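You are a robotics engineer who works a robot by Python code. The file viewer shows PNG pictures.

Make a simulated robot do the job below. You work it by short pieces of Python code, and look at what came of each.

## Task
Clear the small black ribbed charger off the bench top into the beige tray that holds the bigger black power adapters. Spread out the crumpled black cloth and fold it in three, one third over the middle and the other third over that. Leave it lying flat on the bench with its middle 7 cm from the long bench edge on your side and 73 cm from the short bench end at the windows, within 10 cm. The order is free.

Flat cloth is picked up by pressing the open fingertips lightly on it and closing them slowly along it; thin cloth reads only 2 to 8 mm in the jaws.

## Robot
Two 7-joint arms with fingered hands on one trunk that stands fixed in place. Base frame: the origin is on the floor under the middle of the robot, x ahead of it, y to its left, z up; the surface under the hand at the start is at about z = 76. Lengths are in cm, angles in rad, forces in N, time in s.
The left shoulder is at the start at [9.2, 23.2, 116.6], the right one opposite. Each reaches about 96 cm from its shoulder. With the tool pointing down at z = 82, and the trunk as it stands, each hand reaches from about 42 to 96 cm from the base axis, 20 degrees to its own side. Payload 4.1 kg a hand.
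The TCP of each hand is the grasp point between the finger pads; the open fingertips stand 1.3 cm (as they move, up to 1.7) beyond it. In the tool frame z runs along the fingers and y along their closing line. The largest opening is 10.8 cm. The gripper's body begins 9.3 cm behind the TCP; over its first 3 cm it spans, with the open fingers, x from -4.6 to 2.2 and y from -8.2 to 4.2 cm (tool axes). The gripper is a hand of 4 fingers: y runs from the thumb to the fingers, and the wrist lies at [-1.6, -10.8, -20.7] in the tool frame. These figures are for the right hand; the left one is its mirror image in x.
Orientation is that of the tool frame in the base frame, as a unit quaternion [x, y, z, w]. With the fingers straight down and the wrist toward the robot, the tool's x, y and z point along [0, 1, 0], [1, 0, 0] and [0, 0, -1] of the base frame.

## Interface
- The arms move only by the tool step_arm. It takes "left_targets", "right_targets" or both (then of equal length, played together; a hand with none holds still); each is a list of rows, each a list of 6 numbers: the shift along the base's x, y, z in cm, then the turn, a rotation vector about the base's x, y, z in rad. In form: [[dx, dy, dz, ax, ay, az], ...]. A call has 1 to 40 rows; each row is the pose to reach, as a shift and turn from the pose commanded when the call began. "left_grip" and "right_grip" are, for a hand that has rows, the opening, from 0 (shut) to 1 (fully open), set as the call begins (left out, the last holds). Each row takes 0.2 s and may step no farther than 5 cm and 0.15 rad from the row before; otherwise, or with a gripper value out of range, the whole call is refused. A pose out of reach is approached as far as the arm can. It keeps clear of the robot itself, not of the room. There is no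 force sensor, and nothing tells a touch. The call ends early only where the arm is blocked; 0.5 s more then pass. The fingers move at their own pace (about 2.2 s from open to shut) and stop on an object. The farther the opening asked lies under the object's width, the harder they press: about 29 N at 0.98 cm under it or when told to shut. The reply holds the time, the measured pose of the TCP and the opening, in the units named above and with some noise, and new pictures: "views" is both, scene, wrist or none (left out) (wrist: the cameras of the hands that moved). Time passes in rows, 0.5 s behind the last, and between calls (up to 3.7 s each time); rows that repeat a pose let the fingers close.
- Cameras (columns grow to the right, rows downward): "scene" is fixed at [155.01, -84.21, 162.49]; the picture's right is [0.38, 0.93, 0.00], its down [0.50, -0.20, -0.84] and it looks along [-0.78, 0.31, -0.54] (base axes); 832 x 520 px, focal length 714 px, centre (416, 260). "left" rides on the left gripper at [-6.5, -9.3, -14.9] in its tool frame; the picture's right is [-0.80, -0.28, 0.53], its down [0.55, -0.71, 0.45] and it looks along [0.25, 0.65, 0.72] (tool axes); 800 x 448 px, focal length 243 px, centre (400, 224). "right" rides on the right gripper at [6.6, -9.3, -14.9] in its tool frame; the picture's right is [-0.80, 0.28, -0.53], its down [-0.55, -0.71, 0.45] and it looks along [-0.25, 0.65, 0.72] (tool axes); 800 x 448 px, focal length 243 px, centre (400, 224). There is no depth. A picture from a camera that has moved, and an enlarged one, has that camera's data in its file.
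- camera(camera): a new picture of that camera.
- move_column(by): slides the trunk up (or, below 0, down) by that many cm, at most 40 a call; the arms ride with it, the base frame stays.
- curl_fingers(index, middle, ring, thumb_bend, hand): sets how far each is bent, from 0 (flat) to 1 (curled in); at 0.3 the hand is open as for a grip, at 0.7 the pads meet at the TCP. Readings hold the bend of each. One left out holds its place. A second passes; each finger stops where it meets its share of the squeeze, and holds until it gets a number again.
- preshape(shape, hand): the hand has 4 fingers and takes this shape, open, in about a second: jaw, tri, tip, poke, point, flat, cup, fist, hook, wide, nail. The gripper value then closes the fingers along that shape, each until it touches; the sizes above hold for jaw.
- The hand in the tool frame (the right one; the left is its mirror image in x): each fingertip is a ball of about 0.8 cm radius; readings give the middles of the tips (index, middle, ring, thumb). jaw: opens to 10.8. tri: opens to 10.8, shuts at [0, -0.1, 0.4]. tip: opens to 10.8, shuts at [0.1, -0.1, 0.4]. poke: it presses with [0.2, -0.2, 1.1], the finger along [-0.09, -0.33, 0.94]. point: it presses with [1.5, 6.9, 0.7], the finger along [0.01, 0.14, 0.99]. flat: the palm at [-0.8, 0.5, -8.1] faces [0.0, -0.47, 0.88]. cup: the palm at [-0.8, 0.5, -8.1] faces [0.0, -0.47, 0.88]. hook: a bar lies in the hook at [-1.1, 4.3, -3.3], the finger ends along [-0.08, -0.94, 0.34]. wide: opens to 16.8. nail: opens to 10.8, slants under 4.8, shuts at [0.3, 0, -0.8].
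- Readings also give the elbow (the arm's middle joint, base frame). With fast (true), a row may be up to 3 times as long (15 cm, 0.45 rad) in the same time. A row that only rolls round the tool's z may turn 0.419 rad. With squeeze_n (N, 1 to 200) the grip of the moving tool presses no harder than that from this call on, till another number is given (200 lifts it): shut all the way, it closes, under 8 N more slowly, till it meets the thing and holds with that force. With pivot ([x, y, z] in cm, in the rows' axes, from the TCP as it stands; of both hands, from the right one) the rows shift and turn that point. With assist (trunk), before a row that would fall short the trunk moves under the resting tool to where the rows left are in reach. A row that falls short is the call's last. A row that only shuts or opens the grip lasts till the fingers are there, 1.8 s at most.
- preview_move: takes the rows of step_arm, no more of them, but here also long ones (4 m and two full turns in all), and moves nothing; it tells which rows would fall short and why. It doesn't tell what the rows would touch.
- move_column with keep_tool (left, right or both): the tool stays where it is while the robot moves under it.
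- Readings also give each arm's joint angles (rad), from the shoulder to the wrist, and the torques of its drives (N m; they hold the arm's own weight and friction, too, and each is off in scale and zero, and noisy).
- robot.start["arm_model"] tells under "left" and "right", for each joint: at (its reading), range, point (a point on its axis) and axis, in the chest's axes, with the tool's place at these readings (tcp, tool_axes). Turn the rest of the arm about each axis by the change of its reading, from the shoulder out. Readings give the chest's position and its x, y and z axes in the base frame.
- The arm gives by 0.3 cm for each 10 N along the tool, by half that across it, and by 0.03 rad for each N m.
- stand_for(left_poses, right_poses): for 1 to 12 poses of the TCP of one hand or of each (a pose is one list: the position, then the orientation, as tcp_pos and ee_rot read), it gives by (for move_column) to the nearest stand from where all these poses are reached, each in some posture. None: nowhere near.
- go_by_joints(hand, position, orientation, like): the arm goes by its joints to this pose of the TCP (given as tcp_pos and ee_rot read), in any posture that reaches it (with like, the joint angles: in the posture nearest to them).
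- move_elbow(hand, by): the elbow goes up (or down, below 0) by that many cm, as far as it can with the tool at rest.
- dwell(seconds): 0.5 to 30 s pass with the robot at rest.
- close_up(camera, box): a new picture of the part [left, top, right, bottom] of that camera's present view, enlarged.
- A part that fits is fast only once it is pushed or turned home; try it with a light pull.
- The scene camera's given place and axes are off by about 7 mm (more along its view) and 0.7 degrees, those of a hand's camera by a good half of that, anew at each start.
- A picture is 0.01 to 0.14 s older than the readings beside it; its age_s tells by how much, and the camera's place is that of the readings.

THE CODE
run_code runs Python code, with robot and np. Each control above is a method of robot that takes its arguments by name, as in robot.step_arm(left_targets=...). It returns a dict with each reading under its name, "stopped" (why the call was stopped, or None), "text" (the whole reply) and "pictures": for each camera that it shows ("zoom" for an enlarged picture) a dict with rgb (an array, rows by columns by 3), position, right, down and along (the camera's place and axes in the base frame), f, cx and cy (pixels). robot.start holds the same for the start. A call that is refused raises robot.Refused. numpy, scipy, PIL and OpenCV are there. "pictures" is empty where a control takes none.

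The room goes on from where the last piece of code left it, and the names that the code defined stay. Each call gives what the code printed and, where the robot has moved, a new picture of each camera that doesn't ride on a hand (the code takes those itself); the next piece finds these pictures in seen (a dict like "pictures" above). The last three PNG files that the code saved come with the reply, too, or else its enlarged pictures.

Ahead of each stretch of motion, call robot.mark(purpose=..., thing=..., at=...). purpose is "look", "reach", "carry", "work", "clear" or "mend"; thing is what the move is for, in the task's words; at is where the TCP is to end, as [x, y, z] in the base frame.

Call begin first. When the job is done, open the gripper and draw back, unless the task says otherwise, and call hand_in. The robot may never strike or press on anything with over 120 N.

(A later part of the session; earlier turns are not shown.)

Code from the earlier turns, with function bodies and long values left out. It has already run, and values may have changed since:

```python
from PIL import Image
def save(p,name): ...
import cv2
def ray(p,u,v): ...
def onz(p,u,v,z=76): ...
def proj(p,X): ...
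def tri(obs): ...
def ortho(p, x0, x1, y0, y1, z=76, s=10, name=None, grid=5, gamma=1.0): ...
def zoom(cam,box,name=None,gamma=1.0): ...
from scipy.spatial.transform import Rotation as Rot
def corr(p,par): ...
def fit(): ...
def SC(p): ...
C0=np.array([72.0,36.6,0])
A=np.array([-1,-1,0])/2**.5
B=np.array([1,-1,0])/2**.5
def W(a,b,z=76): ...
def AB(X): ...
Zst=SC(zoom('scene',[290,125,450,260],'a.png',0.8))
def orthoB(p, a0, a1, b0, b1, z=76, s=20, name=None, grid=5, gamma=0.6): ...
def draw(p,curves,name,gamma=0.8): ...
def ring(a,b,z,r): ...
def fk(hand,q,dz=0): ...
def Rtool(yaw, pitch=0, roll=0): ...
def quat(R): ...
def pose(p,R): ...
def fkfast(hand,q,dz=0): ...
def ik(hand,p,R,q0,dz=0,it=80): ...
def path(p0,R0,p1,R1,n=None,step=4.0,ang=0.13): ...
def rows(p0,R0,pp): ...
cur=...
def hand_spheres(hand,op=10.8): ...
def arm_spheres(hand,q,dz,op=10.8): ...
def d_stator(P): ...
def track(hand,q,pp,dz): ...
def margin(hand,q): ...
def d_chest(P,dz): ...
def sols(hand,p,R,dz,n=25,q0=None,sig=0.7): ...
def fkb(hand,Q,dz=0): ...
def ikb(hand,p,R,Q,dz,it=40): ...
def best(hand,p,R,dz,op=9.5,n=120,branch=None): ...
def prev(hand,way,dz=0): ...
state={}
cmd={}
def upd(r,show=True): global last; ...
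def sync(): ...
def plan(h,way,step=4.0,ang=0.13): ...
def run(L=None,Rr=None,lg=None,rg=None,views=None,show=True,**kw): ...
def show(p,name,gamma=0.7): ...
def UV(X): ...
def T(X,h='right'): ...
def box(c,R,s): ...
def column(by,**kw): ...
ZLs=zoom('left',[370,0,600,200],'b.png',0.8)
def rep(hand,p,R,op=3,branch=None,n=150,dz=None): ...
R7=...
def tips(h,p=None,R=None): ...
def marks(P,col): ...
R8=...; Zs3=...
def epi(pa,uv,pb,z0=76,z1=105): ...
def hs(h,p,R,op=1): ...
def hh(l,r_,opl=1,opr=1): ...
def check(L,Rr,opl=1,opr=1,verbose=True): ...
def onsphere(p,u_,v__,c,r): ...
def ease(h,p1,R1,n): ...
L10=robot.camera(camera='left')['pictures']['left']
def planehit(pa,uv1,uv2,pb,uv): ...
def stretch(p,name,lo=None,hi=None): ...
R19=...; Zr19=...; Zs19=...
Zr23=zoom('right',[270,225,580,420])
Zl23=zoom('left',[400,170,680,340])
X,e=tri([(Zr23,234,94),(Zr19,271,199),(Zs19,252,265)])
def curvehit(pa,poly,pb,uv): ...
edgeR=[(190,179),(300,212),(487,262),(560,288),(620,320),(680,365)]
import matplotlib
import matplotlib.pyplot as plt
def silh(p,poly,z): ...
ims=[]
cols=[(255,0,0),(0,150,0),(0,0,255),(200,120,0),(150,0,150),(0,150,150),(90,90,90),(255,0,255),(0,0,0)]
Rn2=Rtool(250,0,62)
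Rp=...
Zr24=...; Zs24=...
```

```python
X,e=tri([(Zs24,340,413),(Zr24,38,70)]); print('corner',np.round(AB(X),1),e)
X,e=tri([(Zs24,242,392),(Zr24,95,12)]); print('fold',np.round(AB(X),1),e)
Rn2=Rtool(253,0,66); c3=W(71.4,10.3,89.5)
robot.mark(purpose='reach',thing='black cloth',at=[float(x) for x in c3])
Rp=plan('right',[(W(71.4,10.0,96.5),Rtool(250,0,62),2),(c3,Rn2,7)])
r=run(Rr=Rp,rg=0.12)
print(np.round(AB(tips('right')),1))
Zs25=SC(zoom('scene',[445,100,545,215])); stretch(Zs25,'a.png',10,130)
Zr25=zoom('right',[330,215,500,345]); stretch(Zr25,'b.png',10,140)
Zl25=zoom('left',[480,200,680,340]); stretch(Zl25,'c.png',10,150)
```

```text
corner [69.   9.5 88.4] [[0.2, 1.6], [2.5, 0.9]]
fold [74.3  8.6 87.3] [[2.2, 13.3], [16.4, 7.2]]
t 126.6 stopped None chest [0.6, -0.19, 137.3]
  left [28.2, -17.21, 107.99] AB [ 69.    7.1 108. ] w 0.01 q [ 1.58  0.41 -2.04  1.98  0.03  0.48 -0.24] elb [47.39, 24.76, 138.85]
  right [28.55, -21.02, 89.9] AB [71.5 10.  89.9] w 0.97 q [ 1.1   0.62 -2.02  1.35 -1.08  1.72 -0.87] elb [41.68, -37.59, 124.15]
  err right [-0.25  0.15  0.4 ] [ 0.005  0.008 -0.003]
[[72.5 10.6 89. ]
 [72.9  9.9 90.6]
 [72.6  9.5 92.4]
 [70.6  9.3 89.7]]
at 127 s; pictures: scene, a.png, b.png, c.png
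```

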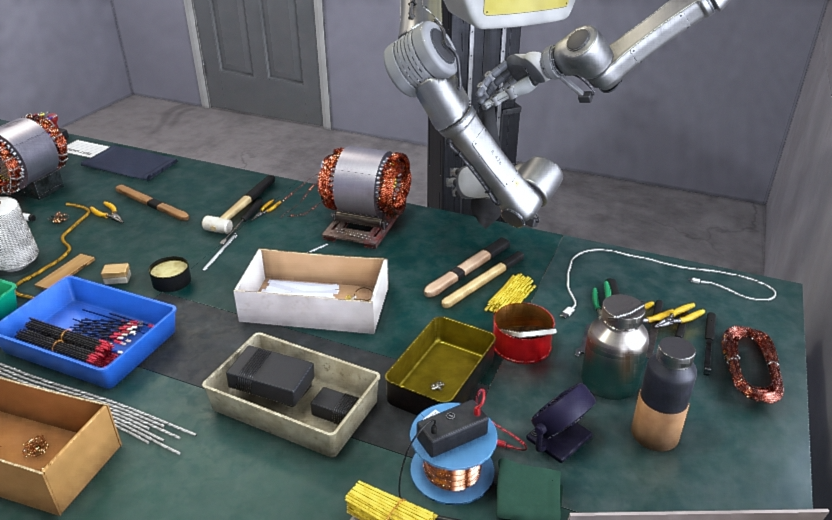

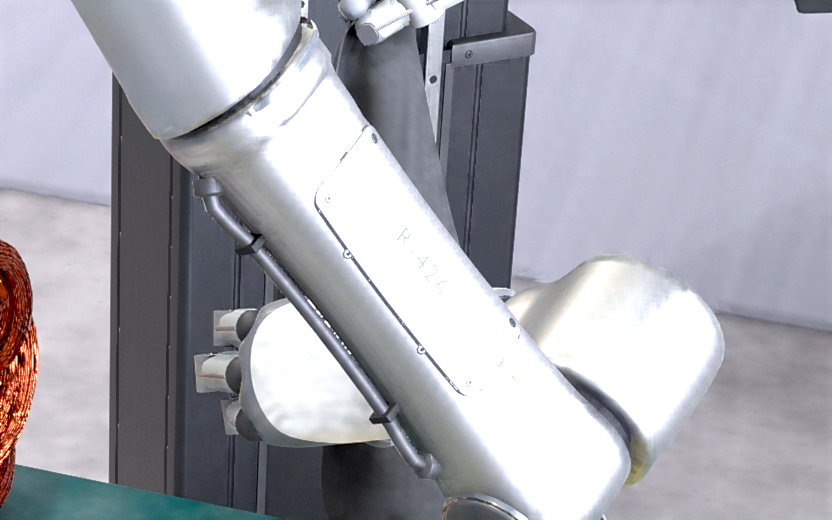

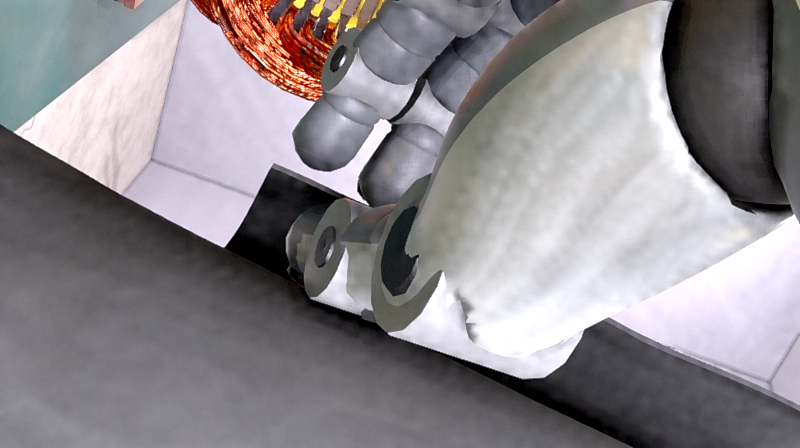

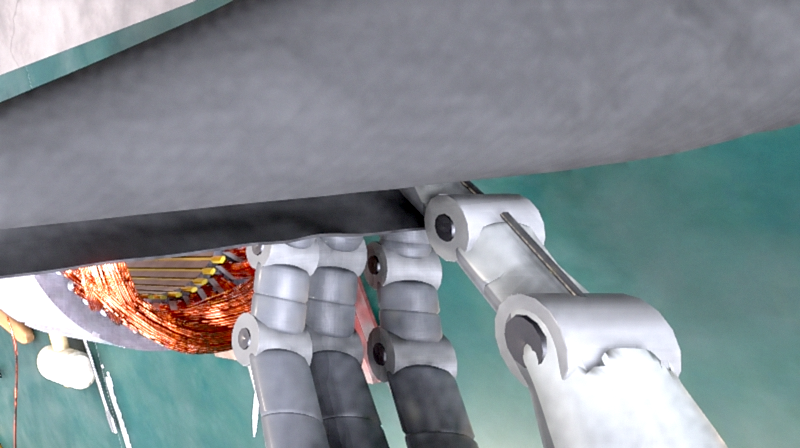

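```python
for uv in [(415,230),(340,234),(250,245)]:
    X=planehit(Zr25,(274,164),(610,318),Zl25,uv); print(np.round(AB(X),1),T(X))
for s in (16,16.5,17,17.5,18): X=np.array(Zr25['position'])+s*ray(Zr25,274,164); print(s,np.round(AB(X),1),T(X))
print(state['right_fingertips'])
```

```text
[70.  11.  91.1] [-0.53 -0.81 -1.92]
[70.3 10.6 93.4] [-2.74 -0.77 -2.37]
[70.4 10.3 96.2] [-5.48 -0.85 -3.19]
16 [69.2 11.8 88.3] [ 2.54 -1.16 -1.79]
16.5 [69.6 11.6 88.2] [ 2.41 -0.91 -1.38]
17 [70.  11.3 88.2] [ 2.28 -0.66 -0.96]
17.5 [70.5 11.  88.1] [ 2.15 -0.41 -0.55]
18 [70.9 10.8 88.1] [ 2.03 -0.16 -0.14]
[[0.81, 1.21, 0.36], [-0.95, 1.21, 0.38], [-2.69, 0.74, -0.04], [0.09, -1.11, 0.31]]
at 127 s; pictures: none, as the robot has not moved
```

```python
r=run(Rr=[(c3+[0,0,-0.3],Rn2)]*2,rg=0.0,squeeze_n=12)
print(state['right_fingertips'])
Zr26=zoom('right',[330,215,500,345]); stretch(Zr26,'b.png',10,140)
Zl26=zoom('left',[480,200,680,340]); stretch(Zl26,'c.png',10,150)
```

```text
t 131.9 stopped None chest [0.59, -0.18, 137.3]
  left [28.19, -17.2, 107.98] AB [ 69.    7.1 108. ] w 0.01 q [ 1.58  0.41 -2.04  1.98  0.03  0.48 -0.24] elb [47.39, 24.76, 138.85]
  right [28.63, -20.93, 89.49] AB [71.3 10.  89.5] w 0.02 q [ 1.1   0.61 -2.02  1.34 -1.08  1.72 -0.87] elb [41.5, -37.69, 123.86]
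  err right [-0.17  0.24  0.29] [ 0.005  0.005 -0.003]
[[0.87, 0.75, 0.51], [-0.99, 0.51, 0.32], [-2.72, 0.19, 0.11], [0.08, -0.76, 0.41]]
at 132 s; pictures: scene, b.png, c.png
```

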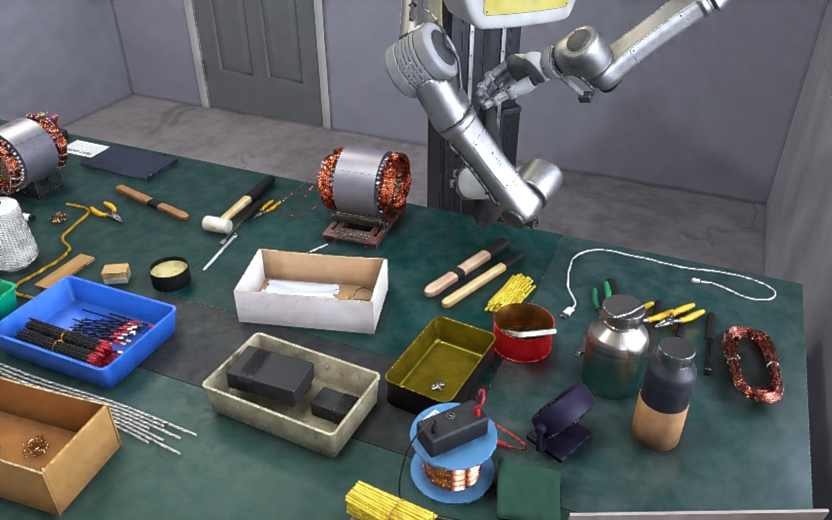

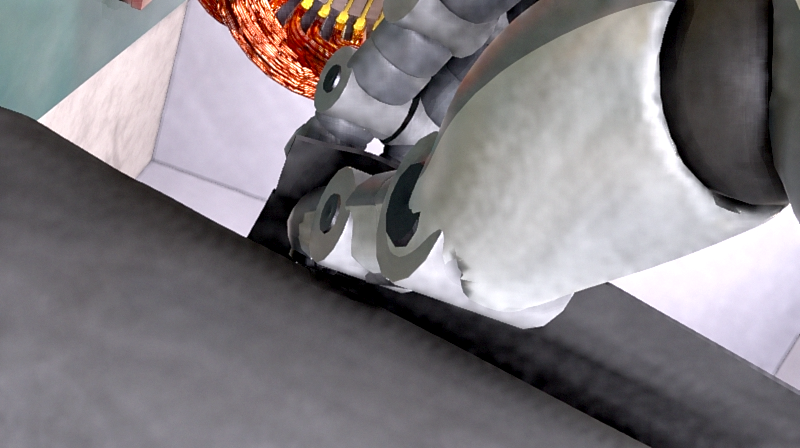

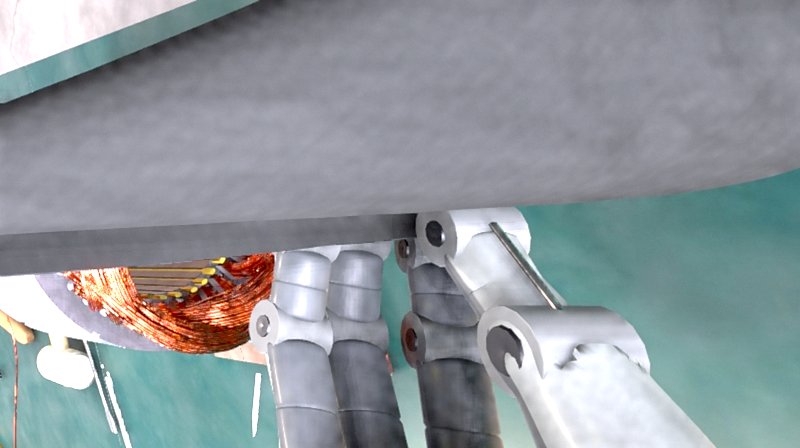

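```python
print(np.linalg.norm(cur['left'][0]+cur['left'][1]@[0,0,0.4]-cur['right'][0]-cur['right'][1]@[0,0,0.4]))
# column corners
for n,o in [('sleeve top FR',[(Zs3,368,95),(R8,448,158)]),('sleeve top BR',[(Zs3,316,43),(R8,428,122)])]:
    print(n,tri(o))
TH=np.radians(-18); Ap=np.cos(TH)*A+np.sin(TH)*B; Bp=-np.sin(TH)*A+np.cos(TH)*B; O=W(63.0,4.6,0); UP=np.array([0,0,1.])
def V(a,b,z): return O+a*Ap+b*Bp+z*UP
def VV(X): X=np.asarray(X,float); return np.stack([(X-O)@Ap,(X-O)@Bp,X[...,2]],-1)
c,s=np.cos(np.radians(18)),np.sin(np.radians(18))
FT={'left':np.array([[s,0,c],[-c,0,s],[0,1,0]]).T,'right':np.array([[-.914,0,-.407],[-.407,0,.914],[0,1,0]]).T}
FW={'left':np.array([Bp,Ap,UP]).T,'right':np.array([-Bp,Ap,UP]).T}
def bend(h,R):
    Q=FW[h].T@R@FT[h]   # corner frame in flat frame
    if np.linalg.det(Q)<0: print('det')
    qq=Rot.from_matrix(Q).as_quat()
    return np.degrees(np.arccos(np.clip(Q[2,2],-1,1))), (np.degrees(2*np.arctan2(qq[2],qq[3]))+180)%360-180
def d_col(P):
    e=np.abs(P[:,:3]-[-1,0,60])-[11,11,62]
    return np.linalg.norm(np.maximum(e,0),axis=1)+np.minimum(e.max(1),0)-P[:,3]
for h,bp,yaws in (('left',1.6,range(-150,-44,15)),('right',20,range(150,241,15))):
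    res=[]
    for yaw in yaws:
        for pitch in (0,15,25,35):
            for roll in range(-45,46,15):
                R=Rtool(yaw,pitch,roll); b_,tw=bend(h,R)
                sp=[hs(h,V(14.3,bp,z),R) for z in (78.3,83)]
                st=min(d_stator(x).min() for x in sp); co=min(d_col(x).min() for x in sp); mz=(sp[0][:,2]-sp[0][:,3]).min()-76
                if st>1.5 and co>1.5 and mz>0.3: res.append((b_+1.2*abs(tw),yaw,pitch,roll,round(b_),round(tw),round(st,1),round(co,1),round(mz,1)))
    res.sort()
    for x in res[:10]: print(h,x[1:],rep(h,V(14.3,bp,78.3),Rtool(*x[1:4]),n=60).split('|')[2 if h=='left' else 1][:12])
```

```text
18.714071631754134
sleeve top FR (array([  3.72324564, -14.23891723,  95.74080903]), [[15.5, -16.8], [-10.8, 0.9]])
sleeve top BR (array([ -4.90437437, -16.4485933 ,  95.94842243]), [[0.7, 0.3], [-0.2, -0.3]])
left (-105, 35, -15, 56, 16, np.float64(7.1), np.float64(2.4), np.float64(0.7))  br-1 m0.73 
left (-90, 35, 15, 56, 17, np.float64(7.0), np.float64(1.6), np.float64(0.4))  br-1 m0.73 
left (-105, 35, 0, 55, 24, np.float64(7.1), np.float64(4.0), np.float64(0.5))  br-1 m0.71 
left (-120, 25, -45, 73, 9, np.float64(6.8), np.float64(1.8), np.float64(1.0))  br-1 m0.74 
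left (-75, 25, 30, 69, 13, np.float64(7.0), np.float64(1.5), np.float64(0.3))  br-1 m0.72 
left (-120, 35, -30, 60, 23, np.float64(7.1), np.float64(4.4), np.float64(0.9))  br-1 m0.72 
left (-90, 25, 15, 66, 19, np.float64(6.9), np.float64(2.3), np.float64(0.6))  br-1 m0.71 
left (-90, 35, 30, 60, 25, np.float64(7.0), np.float64(4.0), np.float64(0.4))  br-1 m0.72 
left (-120, 25, -30, 69, 20, np.float64(6.8), np.float64(3.9), np.float64(1.1))  br-1 m0.71 
left (-120, 35, -15, 56, 31, np.float64(7.1), np.float64(6.6), np.float64(0.7))  br-1 m0.68
at 132 s; pictures: none, as the robot has not moved
```

```python
def torus(ac,bc,zc,Rm,rm,tilt=0):
    cs=[]
    for t in np.linspace(0,2*np.pi,36,endpoint=False):
        cs.append(([W(ac+rm*np.cos(k)+tilt*(Rm+rm*np.sin(k))*np.cos(t),bc+(Rm+rm*np.sin(k))*np.cos(t),zc+(Rm+rm*np.sin(k))*np.sin(t)) for k in np.linspace(0,2*np.pi,16)],(0,255,0)))
    return cs
def crop(p,box,sc):
    x0,y0,x1,y1=box; q=dict(p); im=np.asarray(p['rgb']).astype('uint8')[y0:y1,x0:x1]
    q['rgb']=cv2.resize(im,None,fx=sc,fy=sc,interpolation=cv2.INTER_CUBIC); q['f']=p['f']*sc; q['cx']=(p['cx']-x0)*sc; q['cy']=(p['cy']-y0)*sc; return q
views=[crop(Zst,(380,70,620,390),1.25),crop(ZLs,(180,100,500,420),1.25),crop(R7,(320,0,500,160),2.5),crop(R8,(200,135,345,260),3.2),crop(L10,(410,5,560,155),2.666),crop(R19,(300,170,430,300),3.076)]
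def sheet(cs,name):
    ims=[]
    for v in views:
        draw(v,cs,'t.png',0.8); im=np.array(Image.open('t.png')); c_=np.zeros((400,450,3),'uint8'); c_[:min(400,im.shape[0]),:min(450,im.shape[1])]=im[:400,:450]; ims.append(c_)
    Image.fromarray(np.vstack([np.hstack(ims[:3]),np.hstack(ims[3:])])).save(name)
import os
sheet(torus(88.4,12.6,86.6,5.2,2.1,-0.06),'a.png'); os.remove('t.png')
```

```text
at 132 s; pictures: a.png
```

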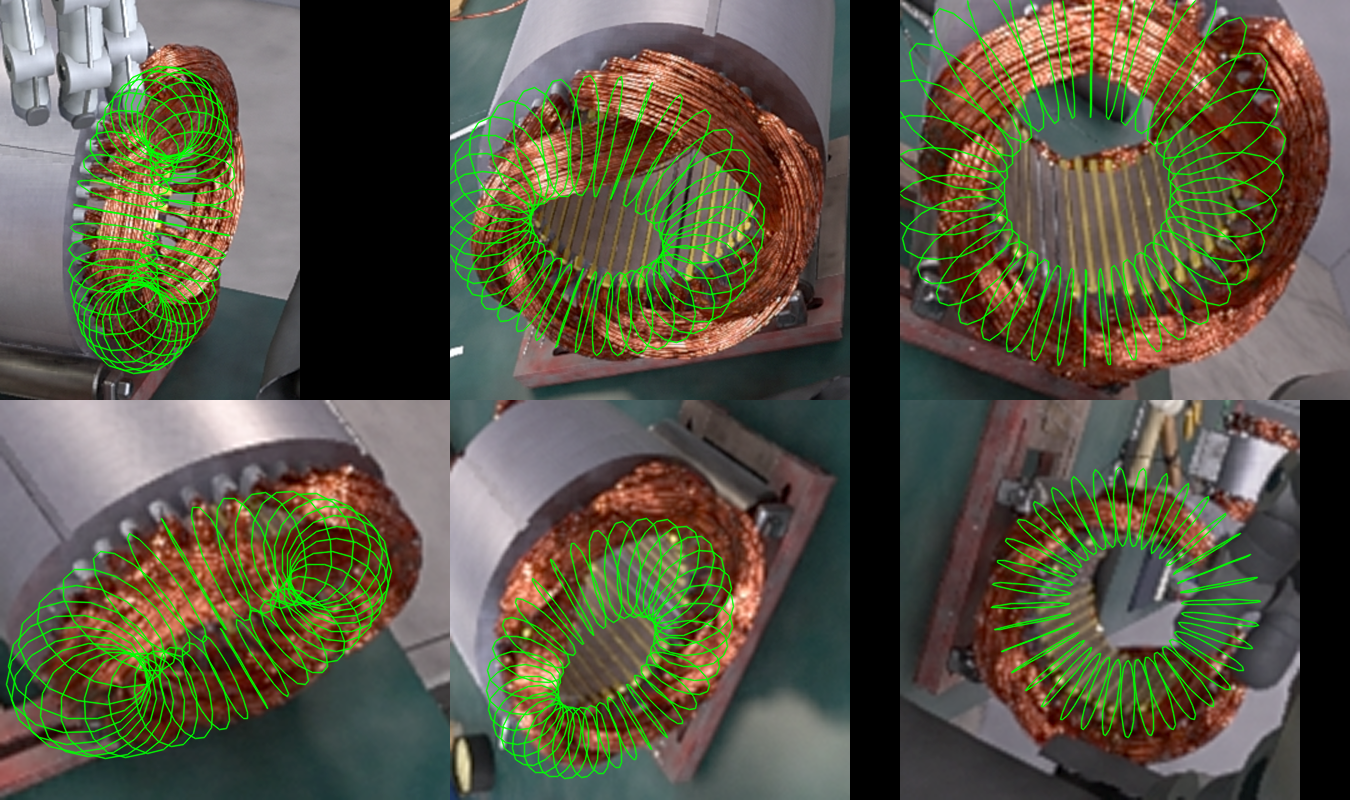

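```python
sheet(torus(88.8,11.1,86.3,5.6,2.1,-0.08),'a.png'); os.remove('t.png')
def d_stator(P):
    Q=AB(P[:,:3]); rad=np.hypot(Q[:,1]-11.1,Q[:,2]-86.3); aa=Q[:,0]+0.08*(Q[:,1]-11.1)
    d=np.hypot(np.minimum(aa-88.8,0),rad-5.6)-2.2
    da=np.maximum(90-aa,aa-104); dr=rad-8.5
    d=np.minimum(d,np.where((da>0)&(dr>0),np.hypot(da,dr),np.maximum(da,dr)))
    e=np.abs(np.c_[aa,Q[:,1:]]-[95.6,13.3,77])-[6.6,9.8,1.3]; d=np.minimum(d,np.linalg.norm(np.maximum(e,0),axis=1)+np.minimum(e.max(1),0))
    return d-P[:,3]
for h,bp,yaws in (('right',20,range(150,241,15)),):
    res=[]
    for yaw in yaws:
        for pitch in (0,15,25,35):
            for roll in range(-45,46,15):
                R=Rtool(yaw,pitch,roll); b_,tw=bend(h,R)
                sp=[hs(h,V(14.3,bp,z),R) for z in (78.3,81,83)]
                st=min(d_stator(x).min() for x in sp); mz=(sp[0][:,2]-sp[0][:,3]).min()-76
                if st>1.3 and mz>0.3: res.append((b_+1.2*abs(tw),yaw,pitch,roll,round(b_),round(tw),round(float(st),1),round(float(mz),1)))
    res.sort()
    for x in res[:12]: print(h,x[1:],rep(h,V(14.3,bp,78.3),Rtool(*x[1:4]),n=60).split('|')[1][:12])
```

```text
right (225, 35, -15, 56, 2, 1.4, 0.4)  br1 m0.35 s
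right (225, 35, 0, 55, -6, 1.3, 0.5)  br1 m0.17 s
right (210, 35, -30, 60, -5, 1.9, 0.4)  br1 m0.31 s
right (210, 25, -30, 69, -2, 1.5, 0.3)  br1 m0.39 s
right (225, 35, -30, 60, 10, 1.5, 0.4)  br1 m0.14 s
right (210, 35, -15, 56, -13, 1.9, 0.4)  br1 m0.30 s
right (225, 35, 15, 56, -14, 1.3, 0.7)  br1 m0.22 s
right (210, 25, -15, 66, -11, 1.4, 0.6)  br1 m0.35 s
right (210, 35, 0, 55, -21, 1.8, 0.5)  br1 m0.29 s
right (195, 35, -30, 60, -20, 1.8, 0.4)  br1 m0.32 s
right (195, 25, -30, 69, -17, 1.7, 0.3)  br1 m0.44 s
right (195, 35, -15, 56, -28, 1.8, 0.4)  br1 m0.25 s
at 132 s; pictures: a.png
```

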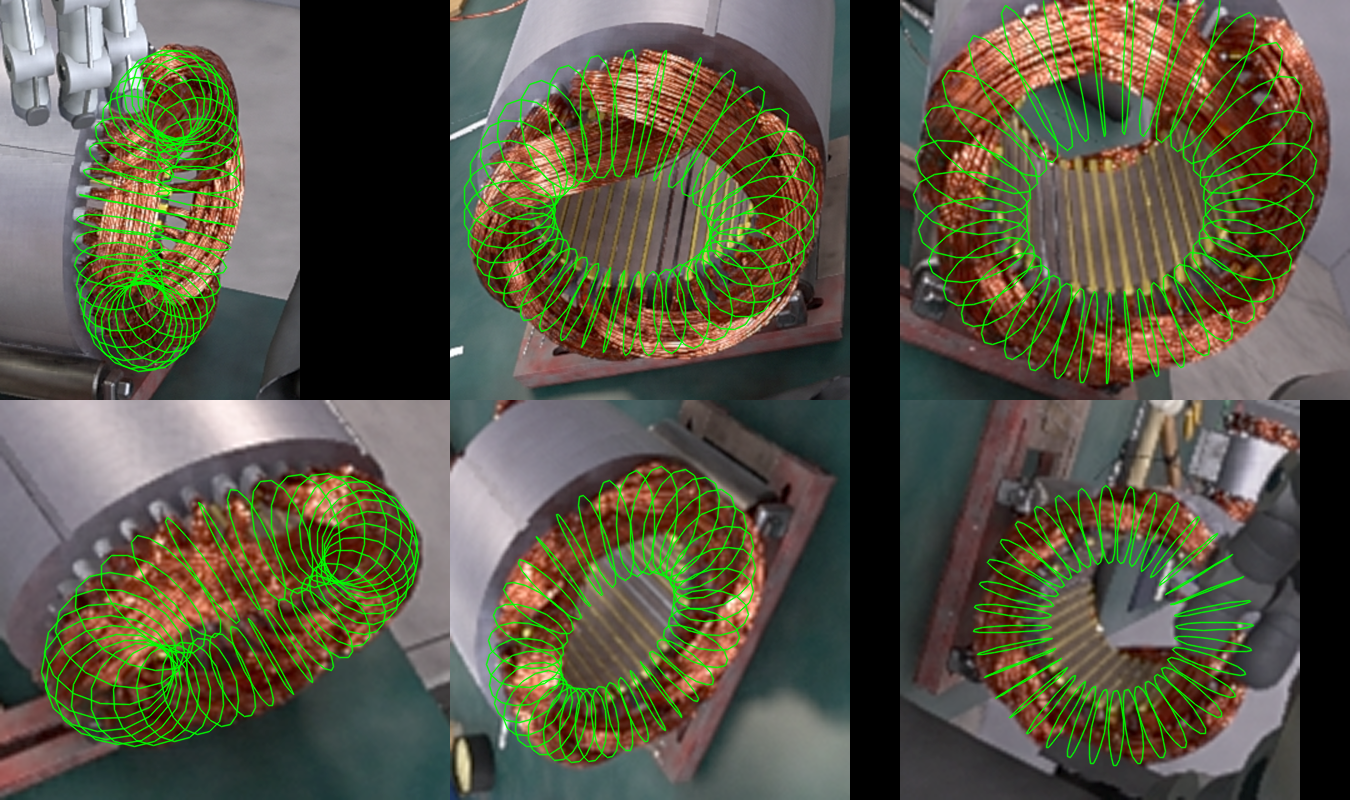

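```python
from scipy.spatial.transform import Slerp
def rinterp(R0,R1,s): return Rot.from_rotvec(Rot.from_matrix(R1@R0.T).as_rotvec()*s).as_matrix()@R0
RLh=Rtool(-112,15,-15); RRh=Rtool(207,15,-3)
pl0,Rl0=cmd['left']; pr0,Rr0_=cmd['right']
pl1=V(-3,1.6,104.5); n=22
d0=(pr0+Rr0_[:,2]*0.4)-(pl0+Rl0[:,2]*0.4); r0=np.linalg.norm(d0); d0/=r0
rv=np.cross(d0,Bp); ang=np.arcsin(np.linalg.norm(rv)) if d0@Bp>0 else np.pi-np.arcsin(np.linalg.norm(rv)); rv=rv/np.linalg.norm(rv)*ang
Lp=[];Rp=[]
for k in range(1,n+1):
    s=(1-np.cos(np.pi*k/n))/2
    Rl_=rinterp(Rl0,RLh,s); Rr__=rinterp(Rr0_,RRh,s)
    pl=pl0+(pl1-pl0)*s; pl[2]=pl0[2]+(pl1[2]-pl0[2])*s**3
    rr=r0+(18.2-r0)*s-1.5*np.sin(np.pi*s)**0.7
    Lp.append((pl,Rl_)); Rp.append((pl+Rl_[:,2]*0.4+rr*Rot.from_rotvec(rv*s).apply(d0)-Rr__[:,2]*0.4,Rr__))
print(r0,[round(float(np.linalg.norm(Rot.from_matrix(Lp[i+1][1]@Lp[i][1].T).as_rotvec())),2) for i in range(n-1)])
robot.mark(purpose='work',thing='black cloth',at=[float(x) for x in Rp[-1][0]])
ok=check(Lp,Rp)
```

```text
19.079321898778307 [0.02, 0.03, 0.05, 0.06, 0.07, 0.08, 0.09, 0.09, 0.1, 0.1, 0.1, 0.1, 0.09, 0.09, 0.08, 0.07, 0.06, 0.05, 0.03, 0.02, 0.01]
dist [19.2 19.  18.8 18.6 18.4 18.2 18.  17.8 17.7 17.5 17.4 17.4 17.4 17.4
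 17.5 17.6 17.7 17.9 18.  18.1 18.2 18.3]
gap  [12.2 12.  11.9 11.7 11.5 11.4 11.3 11.4 11.5 11.4 11.  10.7 10.6 10.6
 10.4 10.4 10.2  9.8  9.5  9.4  9.3  9.3]
statL [22.3 22.4 22.5 22.7 23.  23.3 23.6 23.9 24.3 24.7 25.  25.3 25.6 25.9
 26.1 26.3 26.5 26.6 26.7 26.8 26.8 26.8]
statR [12.4 12.4 12.5 12.6 12.8 13.  13.4 13.7 14.2 14.9 15.8 16.7 17.7 18.8
 19.7 20.6 21.3 22.  22.5 22.9 23.1 23.2]
22 ['every row is in reach']
at 132 s; pictures: scene
```

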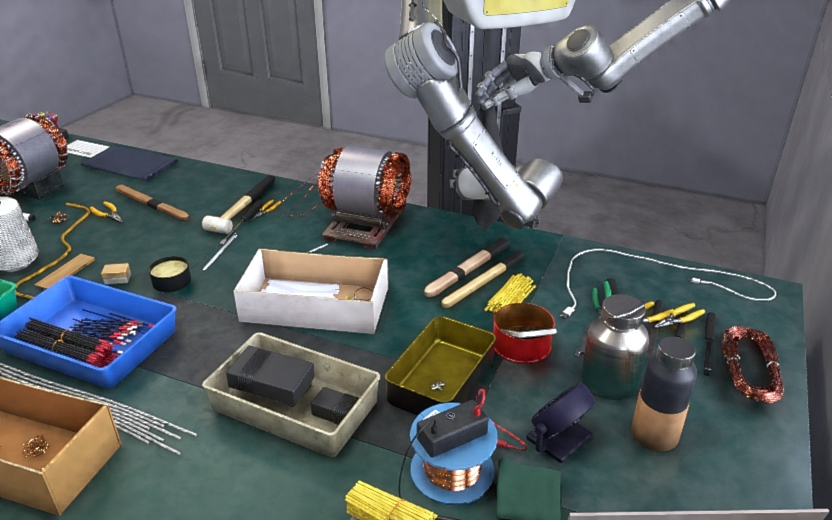

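```python
r=run(L=Lp,Rr=Rp,views='wrist'); L27=r['pictures']['left']; R27=r['pictures']['right']
show(L27,'a.png',0.55); show(R27,'b.png',0.55)
print(state['left_fingertips'],state['right_fingertips'])
def pinch(h): return cur[h][0]+cur[h][1]@[0,0,0.4]
print(np.linalg.norm(pinch('left')-pinch('right')),VV(pinch('left')),VV(pinch('right')))
Zs27=SC(zoom('scene',[420,100,600,280],'c.png',0.5))
```

```text
t 137.8 stopped None chest [0.6, -0.12, 137.19]
  left [34.2, -11.26, 104.66] AB [ 60.6   7.1 104.7] w 0.01 q [ 1.26  0.64 -1.81  2.31  0.38 -0.41  0.41] elb [44.13, 36.57, 130.38]
  right [42.32, -27.38, 104.69] AB [ 66.2  24.3 104.7] w 0.02 q [ 1.59  0.85 -2.11  1.65 -1.04  1.62  0.39] elb [43.32, -40.55, 143.61]
  err left [0.1  0.   0.16] [ 0.001 -0.004 -0.001]
  err right [-0.18  0.17  0.18] [ 0.001  0.002 -0.001]
[[-1.05, 0.65, 0.56], [0.87, 0.12, 0.57], [2.79, 0.06, 0.02], [-0.2, -0.18, 0.43]] [[1.03, 0.64, 0.48], [-0.91, 0.3, 0.5], [-2.68, -0.02, 0.02], [0.08, -0.54, 0.4]]
17.92623948421156 [ -3.07581116   1.78347927 104.28686443] [ -2.89964723  19.70884469 104.30426828]
at 138 s; pictures: scene, a.png, b.png, c.png
```

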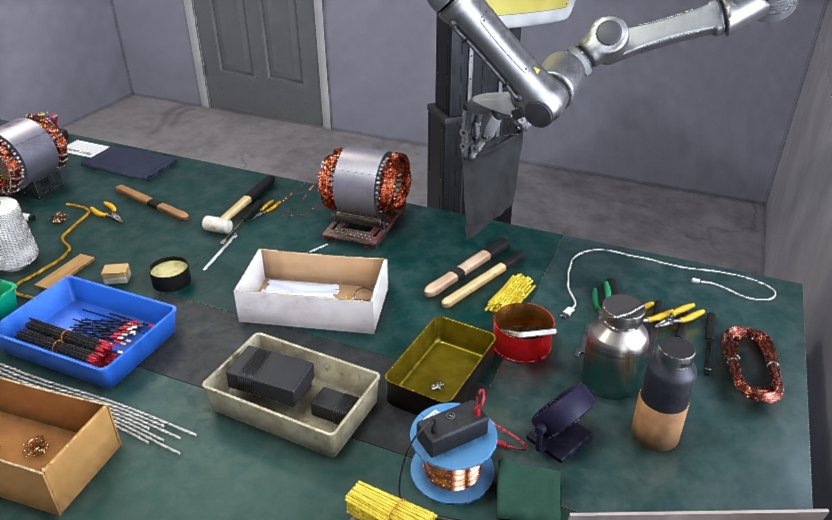

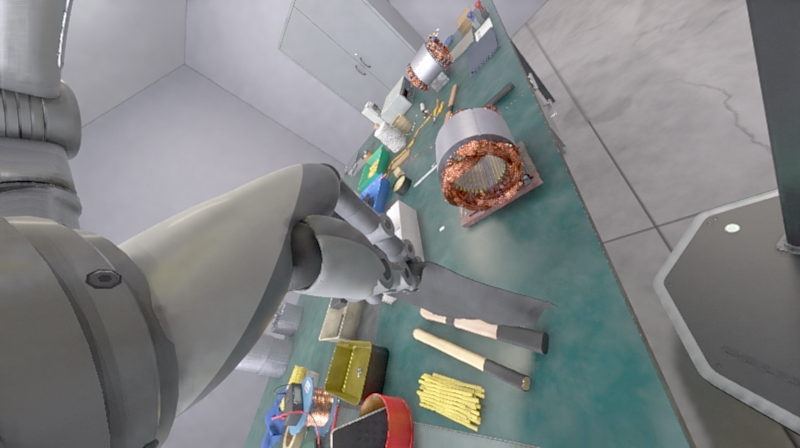

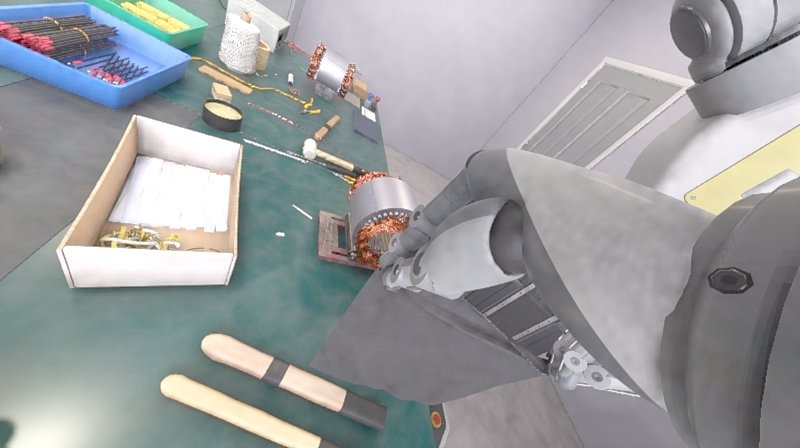

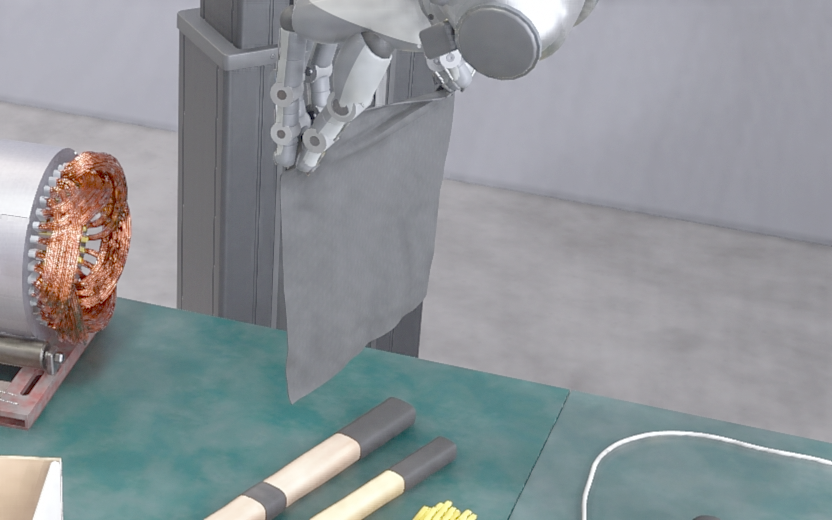

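```python
Zs28=SC(zoom('scene',[440,120,550,245],'a.png',0.45))
Zr28=zoom('right',[290,245,590,425],'b.png',0.45)
Zl28=zoom('left',[370,235,570,345],'c.png',0.45)
print(state['left_fingertips'],state['right_fingertips'])
```

```text
[[-1.05, 0.65, 0.56], [0.87, 0.12, 0.57], [2.79, 0.06, 0.02], [-0.2, -0.18, 0.43]] [[1.03, 0.64, 0.48], [-0.91, 0.3, 0.5], [-2.68, -0.02, 0.02], [0.08, -0.54, 0.4]]
at 139 s; pictures: a.png, b.png, c.png
```

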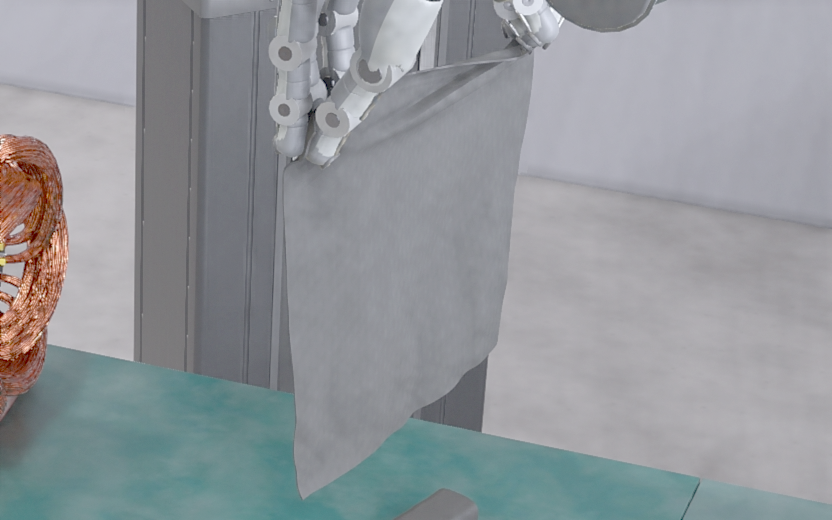

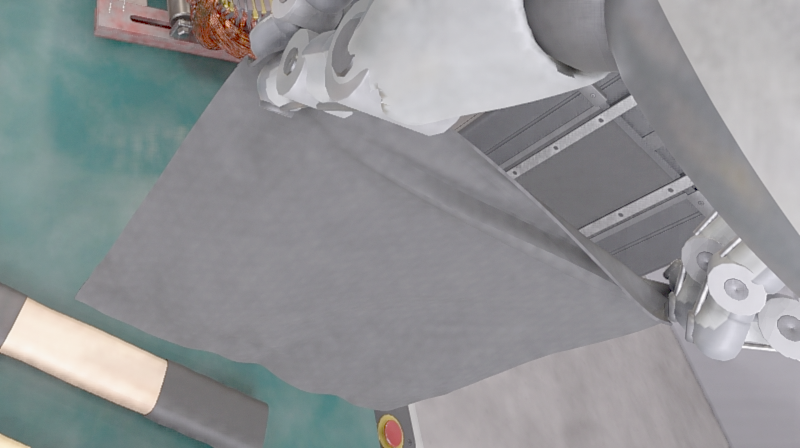

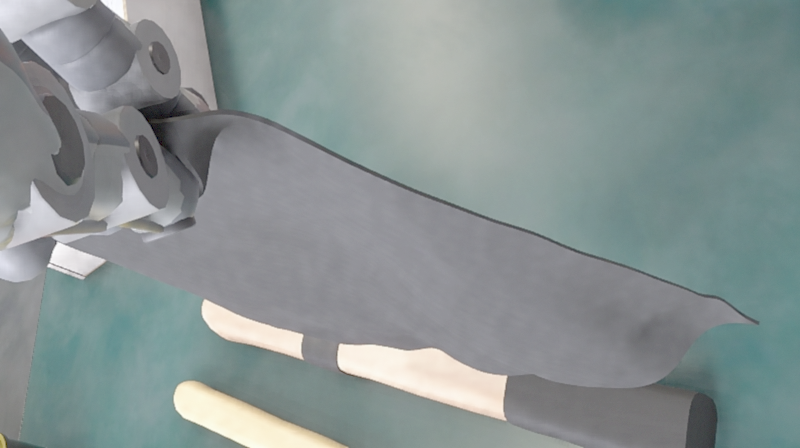

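```python
for n,o in [('far bottom',[(Zs28,302,499),(Zr28,77,299)]),('near bottom',[(Zs28,497,345),(Zr28,377,410),(Zl28,759,322)]),('near bottom RL',[(Zr28,377,410),(Zl28,759,322)]),('near bottom SL',[(Zs28,497,345),(Zl28,759,322)])]:
    X,e=tri(o); print(n,np.round(VV(X),1),e)
for uv in [(405,75),(450,66),(490,60)]:
    print('top edge',np.round(VV(planehit(Zr28,(455,130),(600,268),Zs28,uv)),1))
```

```text
far bottom [-3.1 19.4 84.7] [[2.0, 0.7], [0.1, -2.5]]
near bottom [-1.  -0.1 83.9] [[-6.1, 11.1], [14.3, -17.0], [-2.2, 35.1]]
near bottom RL [-0.7  0.1 82.9] [[1.1, -18.9], [8.2, 34.3]]
near bottom SL [-0.5 -0.6 84.5] [[-7.1, -3.5], [7.6, 16.4]]
top edge [ -2.8  12.5 105.1]
top edge [ -3.5   9.6 104.8]
top edge [ -3.6   6.5 104.1]
at 139 s; pictures: none, as the robot has not moved
```

```python
RLf=Rtool(-105,30,0); RRf=Rtool(205,28,-10)
BL,BR=1.5,20.05
def both(way):
    # way: list of (a', z, s_orient, n) for the pinch points
    L=[];Rr=[]
    for a_,z_,RL_,RR_,n in way:
        L.append((V(a_,BL,z_)-0.4*RL_[:,2],RL_,n)); Rr.append((V(a_,BR,z_)-0.4*RR_[:,2],RR_,n))
    return plan('left',L),plan('right',Rr)
def om(s): return rinterp(RLh,RLf,s),rinterp(RRh,RRf,s)
Lp,Rp=both([(-4,103.6,*om(0.05),2),(-7,101.3,*om(0.15),3),(-8,99.6,*om(0.2),2),(-7.6,98.2,*om(0.25),2),(-5.5,96,*om(0.35),2),(0,91.5,*om(0.55),4),(10,82,*om(1),7),(13,79,*om(1),3),(14,78.1,*om(1),2)])
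robot.mark(purpose='work',thing='black cloth',at=[float(x) for x in Rp[-1][0]])
if check(Lp,Rp):
    r=run(L=Lp,Rr=Rp,views='wrist'); L29=r['pictures']['left']; R29=r['pictures']['right']
    show(L29,'a.png',0.55); show(R29,'b.png',0.55)
    print(np.linalg.norm(pinch('left')-pinch('right')),VV(pinch('left')),VV(pinch('right')))
    Zs29=SC(zoom('scene',[380,170,560,300],'c.png',0.5))
```

```text
dist [18.5 18.7 18.7 18.7 18.7 18.7 18.7 18.7 18.7 18.7 18.7 18.7 18.7 18.7
 18.7 18.7 18.7 18.7 18.6 18.6 18.6 18.6 18.6 18.6 18.6 18.6 18.6]
gap  [9.4 9.5 9.5 9.4 9.4 9.4 9.3 9.3 9.3 9.2 9.2 9.1 9.  9.  8.9 8.9 8.8 8.7
 8.7 8.6 8.6 8.5 8.5 8.5 8.5 8.5 8.5]
statL [27.2 27.6 28.1 28.7 29.3 29.5 29.7 29.4 29.  27.9 26.8 25.4 24.  22.7
 21.3 20.  18.6 17.3 16.1 14.8 13.6 12.4 11.6 10.9 10.1  9.8  9.4]
statR [23.5 23.8 24.3 24.9 25.5 25.6 25.8 25.3 24.9 23.6 22.4 20.8 19.2 17.7
 16.2 14.6 13.1 11.6 10.1  8.8  7.4  6.   5.1  4.1  3.2  2.8  2.3]
27 ['every row is in reach']
t 145.2 stopped None chest [0.44, -0.05, 137.45]
  left [18.75, -18.79, 78.56] AB [76.8  1.5 78.6] w 0.01 q [ 0.5   0.31 -1.82  1.64  0.26 -0.05  0.14] elb [25.55, 31.25, 103.91]
  right [27.4, -35.19, 78.67] AB [82.3 19.2 78.7] w 0.02 q [ 1.    0.62 -2.21  1.25 -1.25  1.48  0.44] elb [39.02, -39.33, 120.58]
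  err left [-0.21 -0.09  0.11] [ 0.001 -0.001  0.003]
  err right [-0.08  0.1   0.22] [ 0.005  0.005 -0.006]
18.443670527837337 [14.23046541  1.48369417 78.21329925] [14.02661746 19.92591638 78.32224298]
at 146 s; pictures: scene, a.png, b.png, c.png
```

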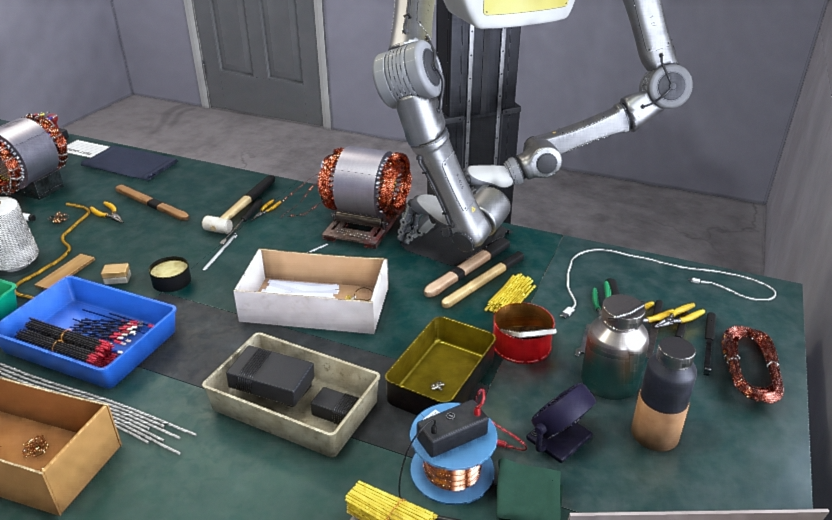

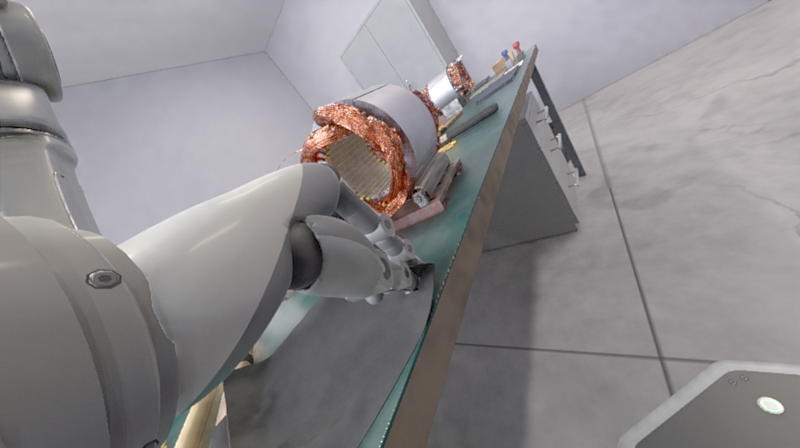

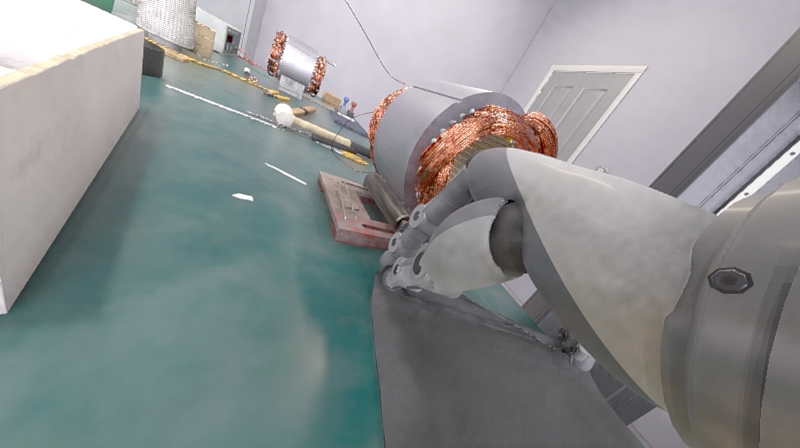

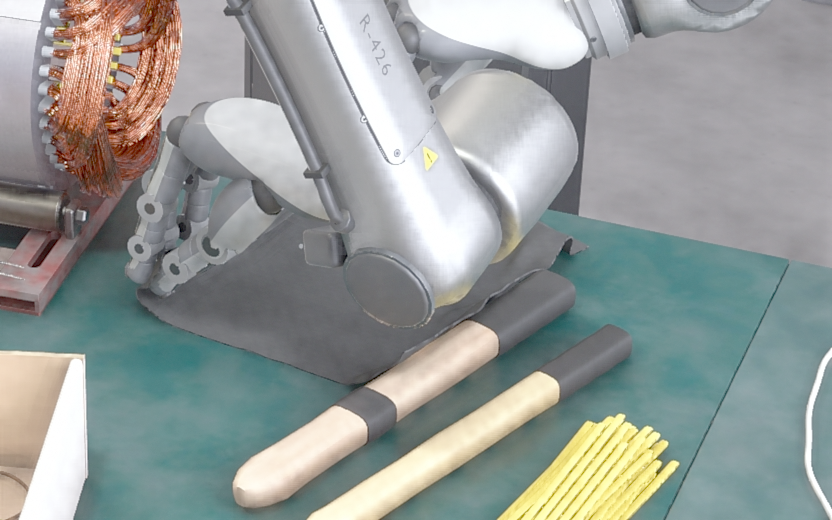

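```python
Zs30=SC(zoom('scene',[440,205,525,275])); stretch(Zs30,'a.png',10,150)
def orthoV(p,a0=-8,a1=22,b0=-5,b1=27,z=76.1,s=25,name=None,gamma=0.5,grid=5):
    aa=np.arange(a0,a1,1/s); bb=np.arange(b1,b0,-1/s); Aa,Bb=np.meshgrid(aa,bb)
    P=O+Aa[...,None]*Ap+Bb[...,None]*Bp+np.array([0,0,z]); uv=proj(p,P).astype('float32')
    uv[((P-np.array(p['position']))@np.array(p['along']))<=0]=-1
    im=cv2.remap(np.ascontiguousarray(p['rgb']).astype('uint8'),uv[...,0],uv[...,1],cv2.INTER_CUBIC)
    im=np.ascontiguousarray((255*(im/255.)**gamma).astype('uint8')); ov=im.copy()
    for b in np.arange(np.ceil(b0/grid)*grid,b1,grid): cv2.line(ov,(0,int((b1-b)*s)),(im.shape[1],int((b1-b)*s)),(255,255,255),1)
    for a in np.arange(np.ceil(a0/grid)*grid,a1,grid): cv2.line(ov,(int((a-a0)*s),0),(int((a-a0)*s),im.shape[0]),(255,255,255),1)
    im=cv2.addWeighted(ov,0.25,im,0.75,0)
    for b in np.arange(np.ceil(b0/grid)*grid,b1,grid): cv2.putText(im,'%g'%b,(2,int((b1-b)*s)-2),0,0.45,(255,255,0),1)
    for a in np.arange(np.ceil(a0/grid)*grid,a1,grid): cv2.putText(im,'%g'%a,(int((a-a0)*s)+2,12),0,0.45,(255,255,0),1)
    if name: Image.fromarray(im).save(name)
    return im
orthoV(Zs29,name='b.png')
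Zl30=zoom('left',[150,290,450,448]); stretch(Zl30,'c.png',10,150)
```

```text
at 146 s; pictures: a.png, b.png, c.png
```

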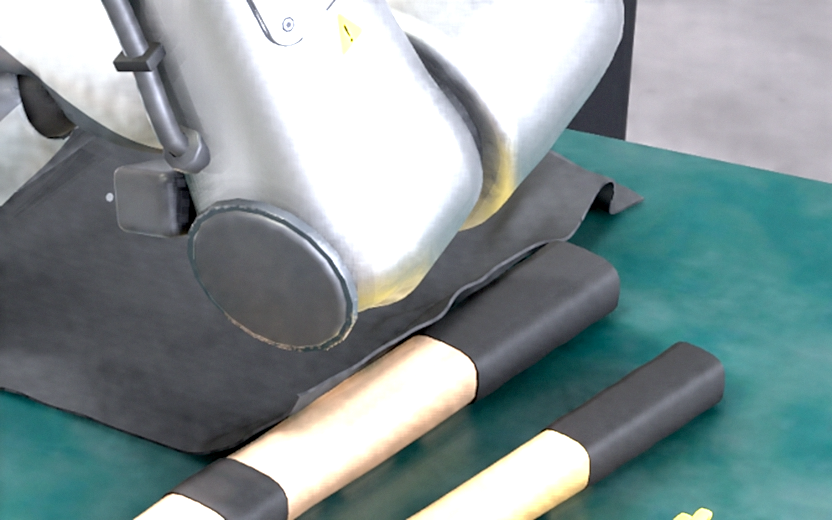

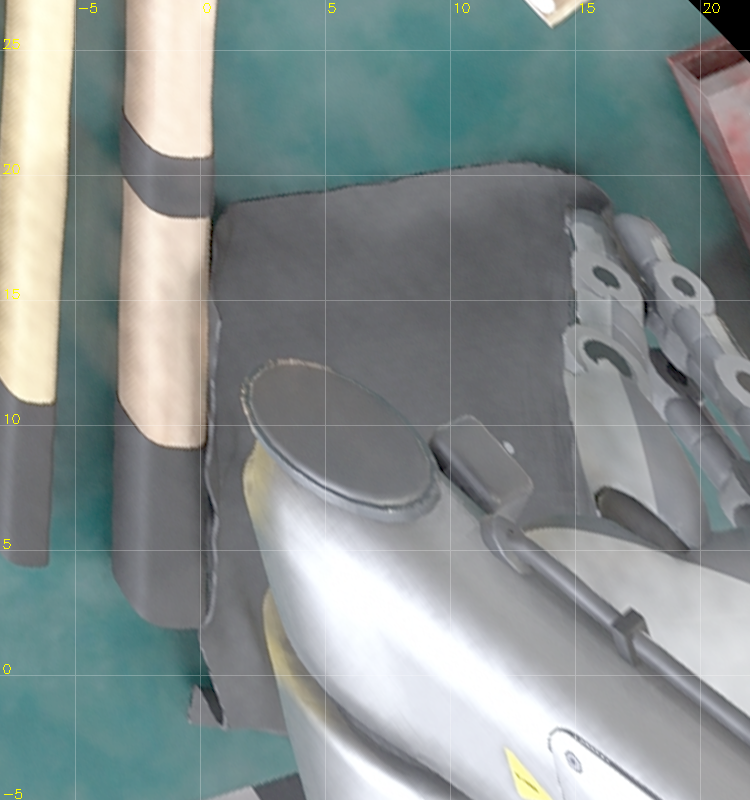

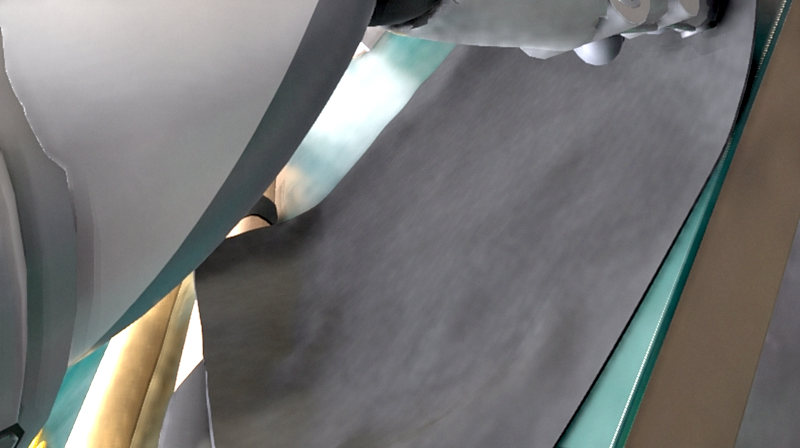

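```python
Lp,Rp=both([(14.1,79.2,*om(1),2),(14.1,82.4,*om(1),4),(14.1,83.2,*om(1),2)])
robot.mark(purpose='work',thing='black cloth',at=[float(x) for x in Rp[-1][0]])
if check(Lp,Rp):
    r=run(L=Lp,Rr=Rp,views='wrist'); L31=r['pictures']['left']; R31=r['pictures']['right']
    print(np.linalg.norm(pinch('left')-pinch('right')),VV(pinch('left')),VV(pinch('right')))
    Zs31=SC(zoom('scene',[385,185,535,285],'a.png',0.5))
    orthoV(Zs31,name='b.png')
    Image.fromarray(np.hstack([orthoV(L31,s=18),orthoV(R31,s=18)])).save('c.png')
```

```text
dist [18.6 18.6 18.6 18.6 18.6 18.6 18.6 18.6]
gap  [8.5 8.5 8.5 8.5 8.5 8.5 8.5 8.5]
statL [9.4 9.3 9.3 9.2 9.1 9.1 9.1 9.1]
statR [2.2 2.1 2.1 2.1 2.1 2.1 2.1 2.1]
8 ['every row is in reach']
t 148.6 stopped None chest [0.45, -0.05, 137.45]
  left [18.82, -18.79, 83.58] AB [76.8  1.6 83.6] w 0.01 q [ 0.53  0.35 -1.79  1.81  0.24 -0.18  0.18] elb [26.87, 32.71, 105.43]
  right [27.19, -35.31, 83.81] AB [82.5 19.2 83.8] w 0.02 q [ 1.09  0.71 -2.2   1.44 -1.25  1.49  0.52] elb [40.15, -41.15, 124.57]
  err left [-0.05 -0.04  0.03] [ 0.001 -0.001  0.003]
  err right [-0.2   0.02  0.26] [ 0.005  0.005 -0.006]
18.423720219412598 [14.16809496  1.51547351 83.23329925] [14.26820769 19.93749915 83.46224298]
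at 149 s; pictures: scene, a.png, b.png, c.png
```

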